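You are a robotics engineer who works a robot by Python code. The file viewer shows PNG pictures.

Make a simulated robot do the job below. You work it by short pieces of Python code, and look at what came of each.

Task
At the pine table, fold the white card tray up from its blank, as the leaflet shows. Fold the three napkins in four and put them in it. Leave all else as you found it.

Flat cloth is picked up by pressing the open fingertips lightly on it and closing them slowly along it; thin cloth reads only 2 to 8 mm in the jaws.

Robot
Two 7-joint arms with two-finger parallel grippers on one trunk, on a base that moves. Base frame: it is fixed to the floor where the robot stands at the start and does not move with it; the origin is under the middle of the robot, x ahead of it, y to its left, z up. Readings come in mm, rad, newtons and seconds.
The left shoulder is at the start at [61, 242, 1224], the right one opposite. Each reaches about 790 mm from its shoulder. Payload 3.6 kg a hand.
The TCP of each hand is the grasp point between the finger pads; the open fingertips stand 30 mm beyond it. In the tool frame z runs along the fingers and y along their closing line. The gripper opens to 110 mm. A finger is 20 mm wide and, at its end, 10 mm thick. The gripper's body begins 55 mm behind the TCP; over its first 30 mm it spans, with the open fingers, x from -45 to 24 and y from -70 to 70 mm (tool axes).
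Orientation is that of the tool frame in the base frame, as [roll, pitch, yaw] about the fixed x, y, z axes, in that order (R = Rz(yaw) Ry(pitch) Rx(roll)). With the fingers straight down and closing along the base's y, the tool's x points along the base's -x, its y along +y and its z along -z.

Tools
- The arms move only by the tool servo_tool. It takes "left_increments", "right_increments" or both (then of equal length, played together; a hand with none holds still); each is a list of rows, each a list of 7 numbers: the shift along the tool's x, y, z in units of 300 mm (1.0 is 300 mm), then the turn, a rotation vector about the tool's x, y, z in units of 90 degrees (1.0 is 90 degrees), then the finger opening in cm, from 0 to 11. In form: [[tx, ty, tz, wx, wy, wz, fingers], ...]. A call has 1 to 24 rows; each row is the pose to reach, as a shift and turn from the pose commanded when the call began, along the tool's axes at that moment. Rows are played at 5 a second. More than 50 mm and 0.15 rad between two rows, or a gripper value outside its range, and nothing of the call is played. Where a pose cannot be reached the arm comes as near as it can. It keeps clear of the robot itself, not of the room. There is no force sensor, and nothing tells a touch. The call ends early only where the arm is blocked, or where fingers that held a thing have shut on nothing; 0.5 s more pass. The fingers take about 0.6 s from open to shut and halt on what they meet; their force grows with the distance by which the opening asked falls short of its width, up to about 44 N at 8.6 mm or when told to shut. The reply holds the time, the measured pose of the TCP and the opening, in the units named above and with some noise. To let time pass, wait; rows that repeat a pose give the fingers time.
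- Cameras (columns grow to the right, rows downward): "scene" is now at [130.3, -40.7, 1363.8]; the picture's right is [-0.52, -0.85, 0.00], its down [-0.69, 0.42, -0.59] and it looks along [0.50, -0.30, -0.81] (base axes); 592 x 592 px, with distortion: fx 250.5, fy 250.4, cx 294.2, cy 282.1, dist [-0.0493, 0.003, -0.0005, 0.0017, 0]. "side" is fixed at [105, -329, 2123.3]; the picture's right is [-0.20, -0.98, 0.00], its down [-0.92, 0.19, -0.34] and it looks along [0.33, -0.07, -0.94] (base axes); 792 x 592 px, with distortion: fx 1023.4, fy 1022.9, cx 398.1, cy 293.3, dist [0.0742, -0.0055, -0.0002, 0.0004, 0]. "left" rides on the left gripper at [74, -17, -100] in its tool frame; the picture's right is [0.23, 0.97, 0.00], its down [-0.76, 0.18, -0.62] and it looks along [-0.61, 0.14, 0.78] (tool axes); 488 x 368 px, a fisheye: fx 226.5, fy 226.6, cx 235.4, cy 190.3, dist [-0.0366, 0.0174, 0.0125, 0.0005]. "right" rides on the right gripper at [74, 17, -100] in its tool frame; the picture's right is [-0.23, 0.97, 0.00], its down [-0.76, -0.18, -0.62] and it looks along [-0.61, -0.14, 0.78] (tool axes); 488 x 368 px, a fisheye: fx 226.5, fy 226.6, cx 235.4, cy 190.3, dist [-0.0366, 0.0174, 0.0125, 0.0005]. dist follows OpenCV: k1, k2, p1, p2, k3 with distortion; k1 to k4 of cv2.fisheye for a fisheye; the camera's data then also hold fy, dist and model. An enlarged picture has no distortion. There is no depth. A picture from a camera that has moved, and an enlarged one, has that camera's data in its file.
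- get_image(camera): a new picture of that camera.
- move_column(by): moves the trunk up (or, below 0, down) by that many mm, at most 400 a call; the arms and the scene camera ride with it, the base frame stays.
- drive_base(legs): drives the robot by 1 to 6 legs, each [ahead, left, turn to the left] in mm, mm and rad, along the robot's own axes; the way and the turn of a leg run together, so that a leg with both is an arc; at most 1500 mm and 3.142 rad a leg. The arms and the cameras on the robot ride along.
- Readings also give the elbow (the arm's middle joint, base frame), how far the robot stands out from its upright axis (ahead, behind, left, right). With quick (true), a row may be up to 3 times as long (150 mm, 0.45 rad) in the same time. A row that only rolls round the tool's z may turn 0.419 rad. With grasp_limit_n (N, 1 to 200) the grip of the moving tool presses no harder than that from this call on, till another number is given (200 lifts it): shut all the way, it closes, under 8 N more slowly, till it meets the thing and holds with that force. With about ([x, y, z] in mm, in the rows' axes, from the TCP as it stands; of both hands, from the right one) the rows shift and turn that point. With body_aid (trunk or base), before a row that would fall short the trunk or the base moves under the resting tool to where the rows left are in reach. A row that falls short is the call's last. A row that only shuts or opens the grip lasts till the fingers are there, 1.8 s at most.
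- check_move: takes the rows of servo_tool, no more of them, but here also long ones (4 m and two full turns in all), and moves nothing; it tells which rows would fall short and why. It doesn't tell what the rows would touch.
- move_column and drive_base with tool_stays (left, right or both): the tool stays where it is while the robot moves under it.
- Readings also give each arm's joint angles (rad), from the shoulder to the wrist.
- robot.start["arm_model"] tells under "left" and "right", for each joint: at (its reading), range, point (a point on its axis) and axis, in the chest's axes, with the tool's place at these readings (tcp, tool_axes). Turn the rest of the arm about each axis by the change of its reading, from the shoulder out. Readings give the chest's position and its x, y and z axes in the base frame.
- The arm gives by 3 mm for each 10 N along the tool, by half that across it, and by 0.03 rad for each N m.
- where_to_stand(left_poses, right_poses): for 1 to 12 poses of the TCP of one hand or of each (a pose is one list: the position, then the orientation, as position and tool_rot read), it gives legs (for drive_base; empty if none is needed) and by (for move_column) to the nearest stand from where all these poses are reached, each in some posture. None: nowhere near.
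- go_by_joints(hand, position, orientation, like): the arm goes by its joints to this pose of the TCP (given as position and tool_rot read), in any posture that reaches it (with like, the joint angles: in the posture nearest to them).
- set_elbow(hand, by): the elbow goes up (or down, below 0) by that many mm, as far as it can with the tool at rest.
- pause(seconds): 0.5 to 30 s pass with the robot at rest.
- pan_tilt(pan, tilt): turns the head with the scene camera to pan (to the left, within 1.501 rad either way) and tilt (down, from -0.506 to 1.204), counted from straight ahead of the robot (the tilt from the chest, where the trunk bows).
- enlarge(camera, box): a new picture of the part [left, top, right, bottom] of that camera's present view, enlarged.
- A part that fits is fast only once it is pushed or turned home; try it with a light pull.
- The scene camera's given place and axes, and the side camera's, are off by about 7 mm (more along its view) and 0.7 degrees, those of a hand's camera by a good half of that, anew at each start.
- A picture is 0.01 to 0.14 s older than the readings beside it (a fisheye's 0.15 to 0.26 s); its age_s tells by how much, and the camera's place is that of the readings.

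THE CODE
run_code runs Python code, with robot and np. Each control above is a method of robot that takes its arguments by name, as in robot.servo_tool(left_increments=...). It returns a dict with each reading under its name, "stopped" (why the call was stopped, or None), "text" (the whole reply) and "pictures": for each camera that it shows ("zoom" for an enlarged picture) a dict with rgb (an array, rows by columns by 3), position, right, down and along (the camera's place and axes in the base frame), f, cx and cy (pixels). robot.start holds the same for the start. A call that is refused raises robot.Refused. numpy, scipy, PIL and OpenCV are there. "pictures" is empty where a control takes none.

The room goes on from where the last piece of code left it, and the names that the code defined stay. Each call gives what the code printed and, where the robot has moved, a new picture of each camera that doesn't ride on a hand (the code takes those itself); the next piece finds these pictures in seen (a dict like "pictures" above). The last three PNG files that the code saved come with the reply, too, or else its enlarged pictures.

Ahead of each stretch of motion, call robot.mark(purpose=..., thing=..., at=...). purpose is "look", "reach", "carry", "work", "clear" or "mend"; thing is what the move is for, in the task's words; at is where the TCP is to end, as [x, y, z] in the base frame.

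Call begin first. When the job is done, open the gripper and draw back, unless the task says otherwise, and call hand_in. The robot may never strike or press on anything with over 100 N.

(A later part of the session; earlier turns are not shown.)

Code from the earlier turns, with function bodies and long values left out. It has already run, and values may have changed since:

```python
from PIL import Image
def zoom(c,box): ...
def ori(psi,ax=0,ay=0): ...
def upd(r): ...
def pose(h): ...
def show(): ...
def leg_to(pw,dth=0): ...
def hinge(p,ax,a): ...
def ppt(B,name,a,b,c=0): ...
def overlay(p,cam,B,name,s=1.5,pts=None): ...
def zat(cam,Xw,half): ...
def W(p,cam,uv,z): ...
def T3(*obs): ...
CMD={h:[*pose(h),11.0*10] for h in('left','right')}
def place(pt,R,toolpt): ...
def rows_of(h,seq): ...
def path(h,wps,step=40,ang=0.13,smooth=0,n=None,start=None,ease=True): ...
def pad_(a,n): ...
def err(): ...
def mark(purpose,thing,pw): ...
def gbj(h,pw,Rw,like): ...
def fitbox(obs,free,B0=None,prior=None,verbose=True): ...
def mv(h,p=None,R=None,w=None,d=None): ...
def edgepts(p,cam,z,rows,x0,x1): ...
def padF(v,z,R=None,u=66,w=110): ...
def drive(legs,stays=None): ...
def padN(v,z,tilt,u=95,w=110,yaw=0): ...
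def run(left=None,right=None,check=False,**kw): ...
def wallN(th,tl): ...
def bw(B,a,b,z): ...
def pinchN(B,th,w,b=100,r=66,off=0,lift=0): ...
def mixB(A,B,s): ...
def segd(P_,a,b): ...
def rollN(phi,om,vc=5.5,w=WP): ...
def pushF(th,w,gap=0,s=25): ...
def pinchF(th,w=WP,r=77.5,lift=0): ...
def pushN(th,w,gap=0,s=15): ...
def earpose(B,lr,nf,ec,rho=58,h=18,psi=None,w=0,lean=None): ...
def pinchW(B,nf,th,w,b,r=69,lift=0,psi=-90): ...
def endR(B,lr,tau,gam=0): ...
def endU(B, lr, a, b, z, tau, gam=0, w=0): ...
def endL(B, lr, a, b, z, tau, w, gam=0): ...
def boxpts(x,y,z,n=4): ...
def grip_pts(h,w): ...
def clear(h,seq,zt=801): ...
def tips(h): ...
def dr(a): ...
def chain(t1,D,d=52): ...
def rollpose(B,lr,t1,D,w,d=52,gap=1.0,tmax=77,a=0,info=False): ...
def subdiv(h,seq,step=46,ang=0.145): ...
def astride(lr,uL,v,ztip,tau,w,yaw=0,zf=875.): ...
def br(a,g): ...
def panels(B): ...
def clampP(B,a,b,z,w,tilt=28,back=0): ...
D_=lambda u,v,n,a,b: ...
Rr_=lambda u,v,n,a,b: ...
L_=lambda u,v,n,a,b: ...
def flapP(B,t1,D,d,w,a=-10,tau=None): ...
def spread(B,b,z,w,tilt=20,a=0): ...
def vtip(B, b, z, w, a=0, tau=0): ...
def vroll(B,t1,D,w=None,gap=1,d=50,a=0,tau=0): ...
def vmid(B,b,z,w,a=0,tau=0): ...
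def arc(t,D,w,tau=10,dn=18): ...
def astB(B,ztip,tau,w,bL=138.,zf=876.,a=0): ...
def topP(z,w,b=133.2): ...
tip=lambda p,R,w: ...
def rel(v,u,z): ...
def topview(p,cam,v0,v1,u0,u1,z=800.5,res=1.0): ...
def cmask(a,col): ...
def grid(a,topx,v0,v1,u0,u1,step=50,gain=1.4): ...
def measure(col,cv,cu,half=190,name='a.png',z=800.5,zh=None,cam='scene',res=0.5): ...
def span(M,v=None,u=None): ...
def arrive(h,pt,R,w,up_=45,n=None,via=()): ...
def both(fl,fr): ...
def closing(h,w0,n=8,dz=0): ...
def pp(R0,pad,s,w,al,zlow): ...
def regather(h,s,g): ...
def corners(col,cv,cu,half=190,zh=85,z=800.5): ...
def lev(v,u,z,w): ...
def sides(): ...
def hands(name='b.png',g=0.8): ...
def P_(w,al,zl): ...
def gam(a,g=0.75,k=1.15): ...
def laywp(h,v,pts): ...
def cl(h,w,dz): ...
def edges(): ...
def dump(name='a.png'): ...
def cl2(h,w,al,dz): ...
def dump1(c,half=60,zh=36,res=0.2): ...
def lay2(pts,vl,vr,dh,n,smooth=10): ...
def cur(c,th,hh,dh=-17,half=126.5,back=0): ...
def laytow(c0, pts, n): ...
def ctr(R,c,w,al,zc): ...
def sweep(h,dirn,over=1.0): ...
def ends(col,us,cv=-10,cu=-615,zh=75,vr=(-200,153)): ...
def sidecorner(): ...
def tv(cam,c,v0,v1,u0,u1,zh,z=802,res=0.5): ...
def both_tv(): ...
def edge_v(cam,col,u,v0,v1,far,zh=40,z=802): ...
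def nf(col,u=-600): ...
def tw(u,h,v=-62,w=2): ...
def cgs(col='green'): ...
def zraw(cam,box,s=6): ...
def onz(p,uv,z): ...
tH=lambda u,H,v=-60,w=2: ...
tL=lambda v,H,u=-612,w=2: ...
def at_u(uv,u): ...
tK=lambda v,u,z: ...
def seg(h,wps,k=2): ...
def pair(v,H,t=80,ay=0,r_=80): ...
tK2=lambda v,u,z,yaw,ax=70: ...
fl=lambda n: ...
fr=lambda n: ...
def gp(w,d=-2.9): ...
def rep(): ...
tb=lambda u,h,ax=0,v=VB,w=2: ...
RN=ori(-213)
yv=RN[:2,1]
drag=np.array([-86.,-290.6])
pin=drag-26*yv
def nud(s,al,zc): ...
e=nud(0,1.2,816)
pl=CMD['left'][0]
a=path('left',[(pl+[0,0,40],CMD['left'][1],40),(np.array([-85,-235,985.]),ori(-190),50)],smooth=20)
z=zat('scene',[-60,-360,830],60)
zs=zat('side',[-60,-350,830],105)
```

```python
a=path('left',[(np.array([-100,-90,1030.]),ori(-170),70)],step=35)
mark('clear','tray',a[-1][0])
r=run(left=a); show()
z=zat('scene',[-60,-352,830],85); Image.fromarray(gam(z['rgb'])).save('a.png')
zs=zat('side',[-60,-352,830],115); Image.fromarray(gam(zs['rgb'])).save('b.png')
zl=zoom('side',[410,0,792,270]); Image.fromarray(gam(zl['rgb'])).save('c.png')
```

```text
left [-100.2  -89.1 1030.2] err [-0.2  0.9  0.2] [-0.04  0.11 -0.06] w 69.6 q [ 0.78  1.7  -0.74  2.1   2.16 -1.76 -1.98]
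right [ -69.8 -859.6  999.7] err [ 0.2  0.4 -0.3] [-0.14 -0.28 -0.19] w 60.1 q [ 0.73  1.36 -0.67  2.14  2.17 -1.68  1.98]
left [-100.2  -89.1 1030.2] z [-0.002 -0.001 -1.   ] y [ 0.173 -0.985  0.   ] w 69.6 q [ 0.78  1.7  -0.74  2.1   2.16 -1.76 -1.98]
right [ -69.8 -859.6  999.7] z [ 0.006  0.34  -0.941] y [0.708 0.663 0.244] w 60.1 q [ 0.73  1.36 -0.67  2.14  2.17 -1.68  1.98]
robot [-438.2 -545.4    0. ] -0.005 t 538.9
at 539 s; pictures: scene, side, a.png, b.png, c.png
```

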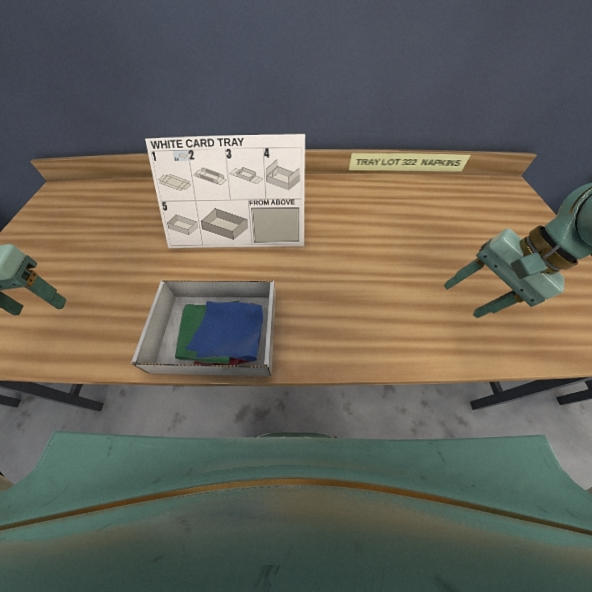

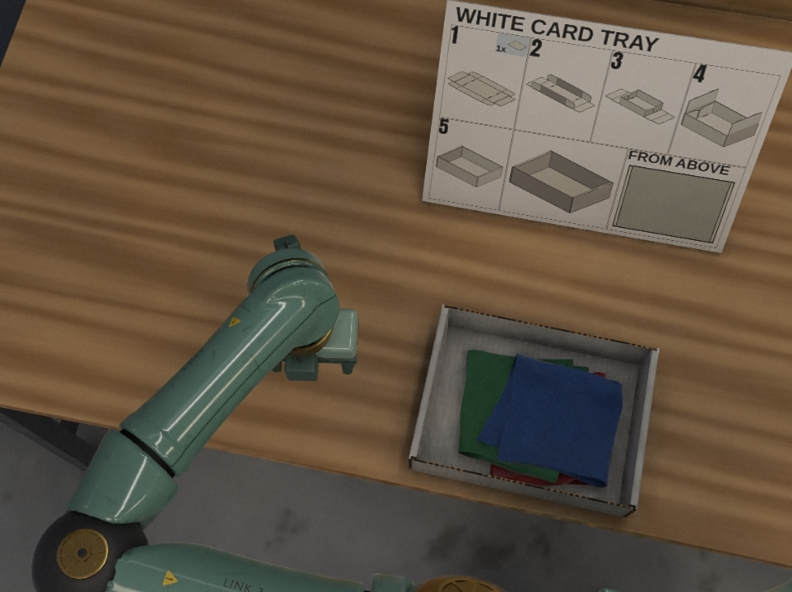

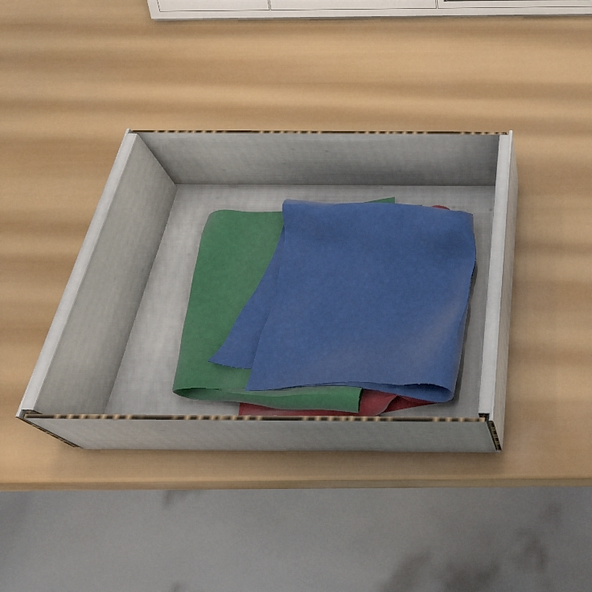

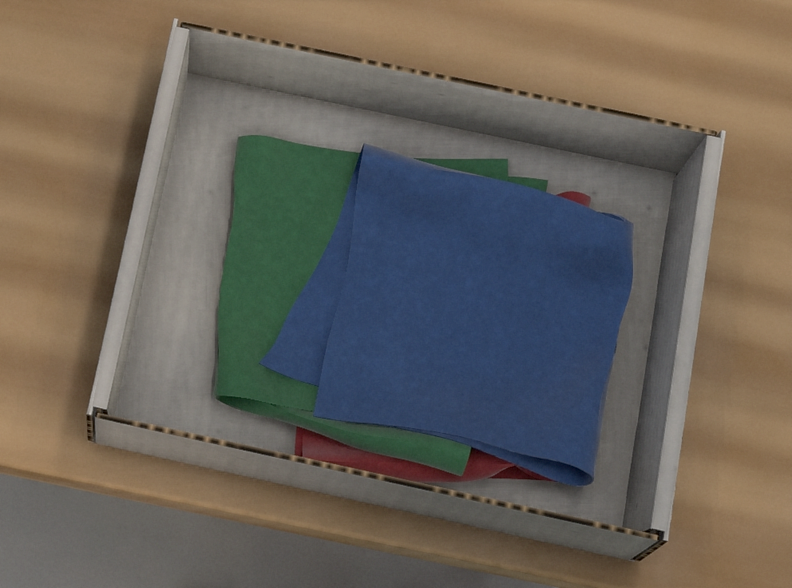

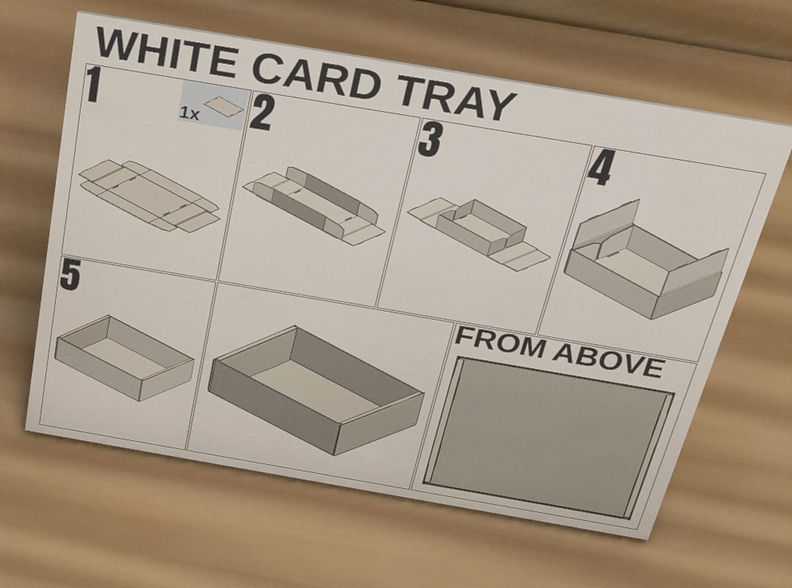

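Request:
hand_in()

```text
Handed in.
```

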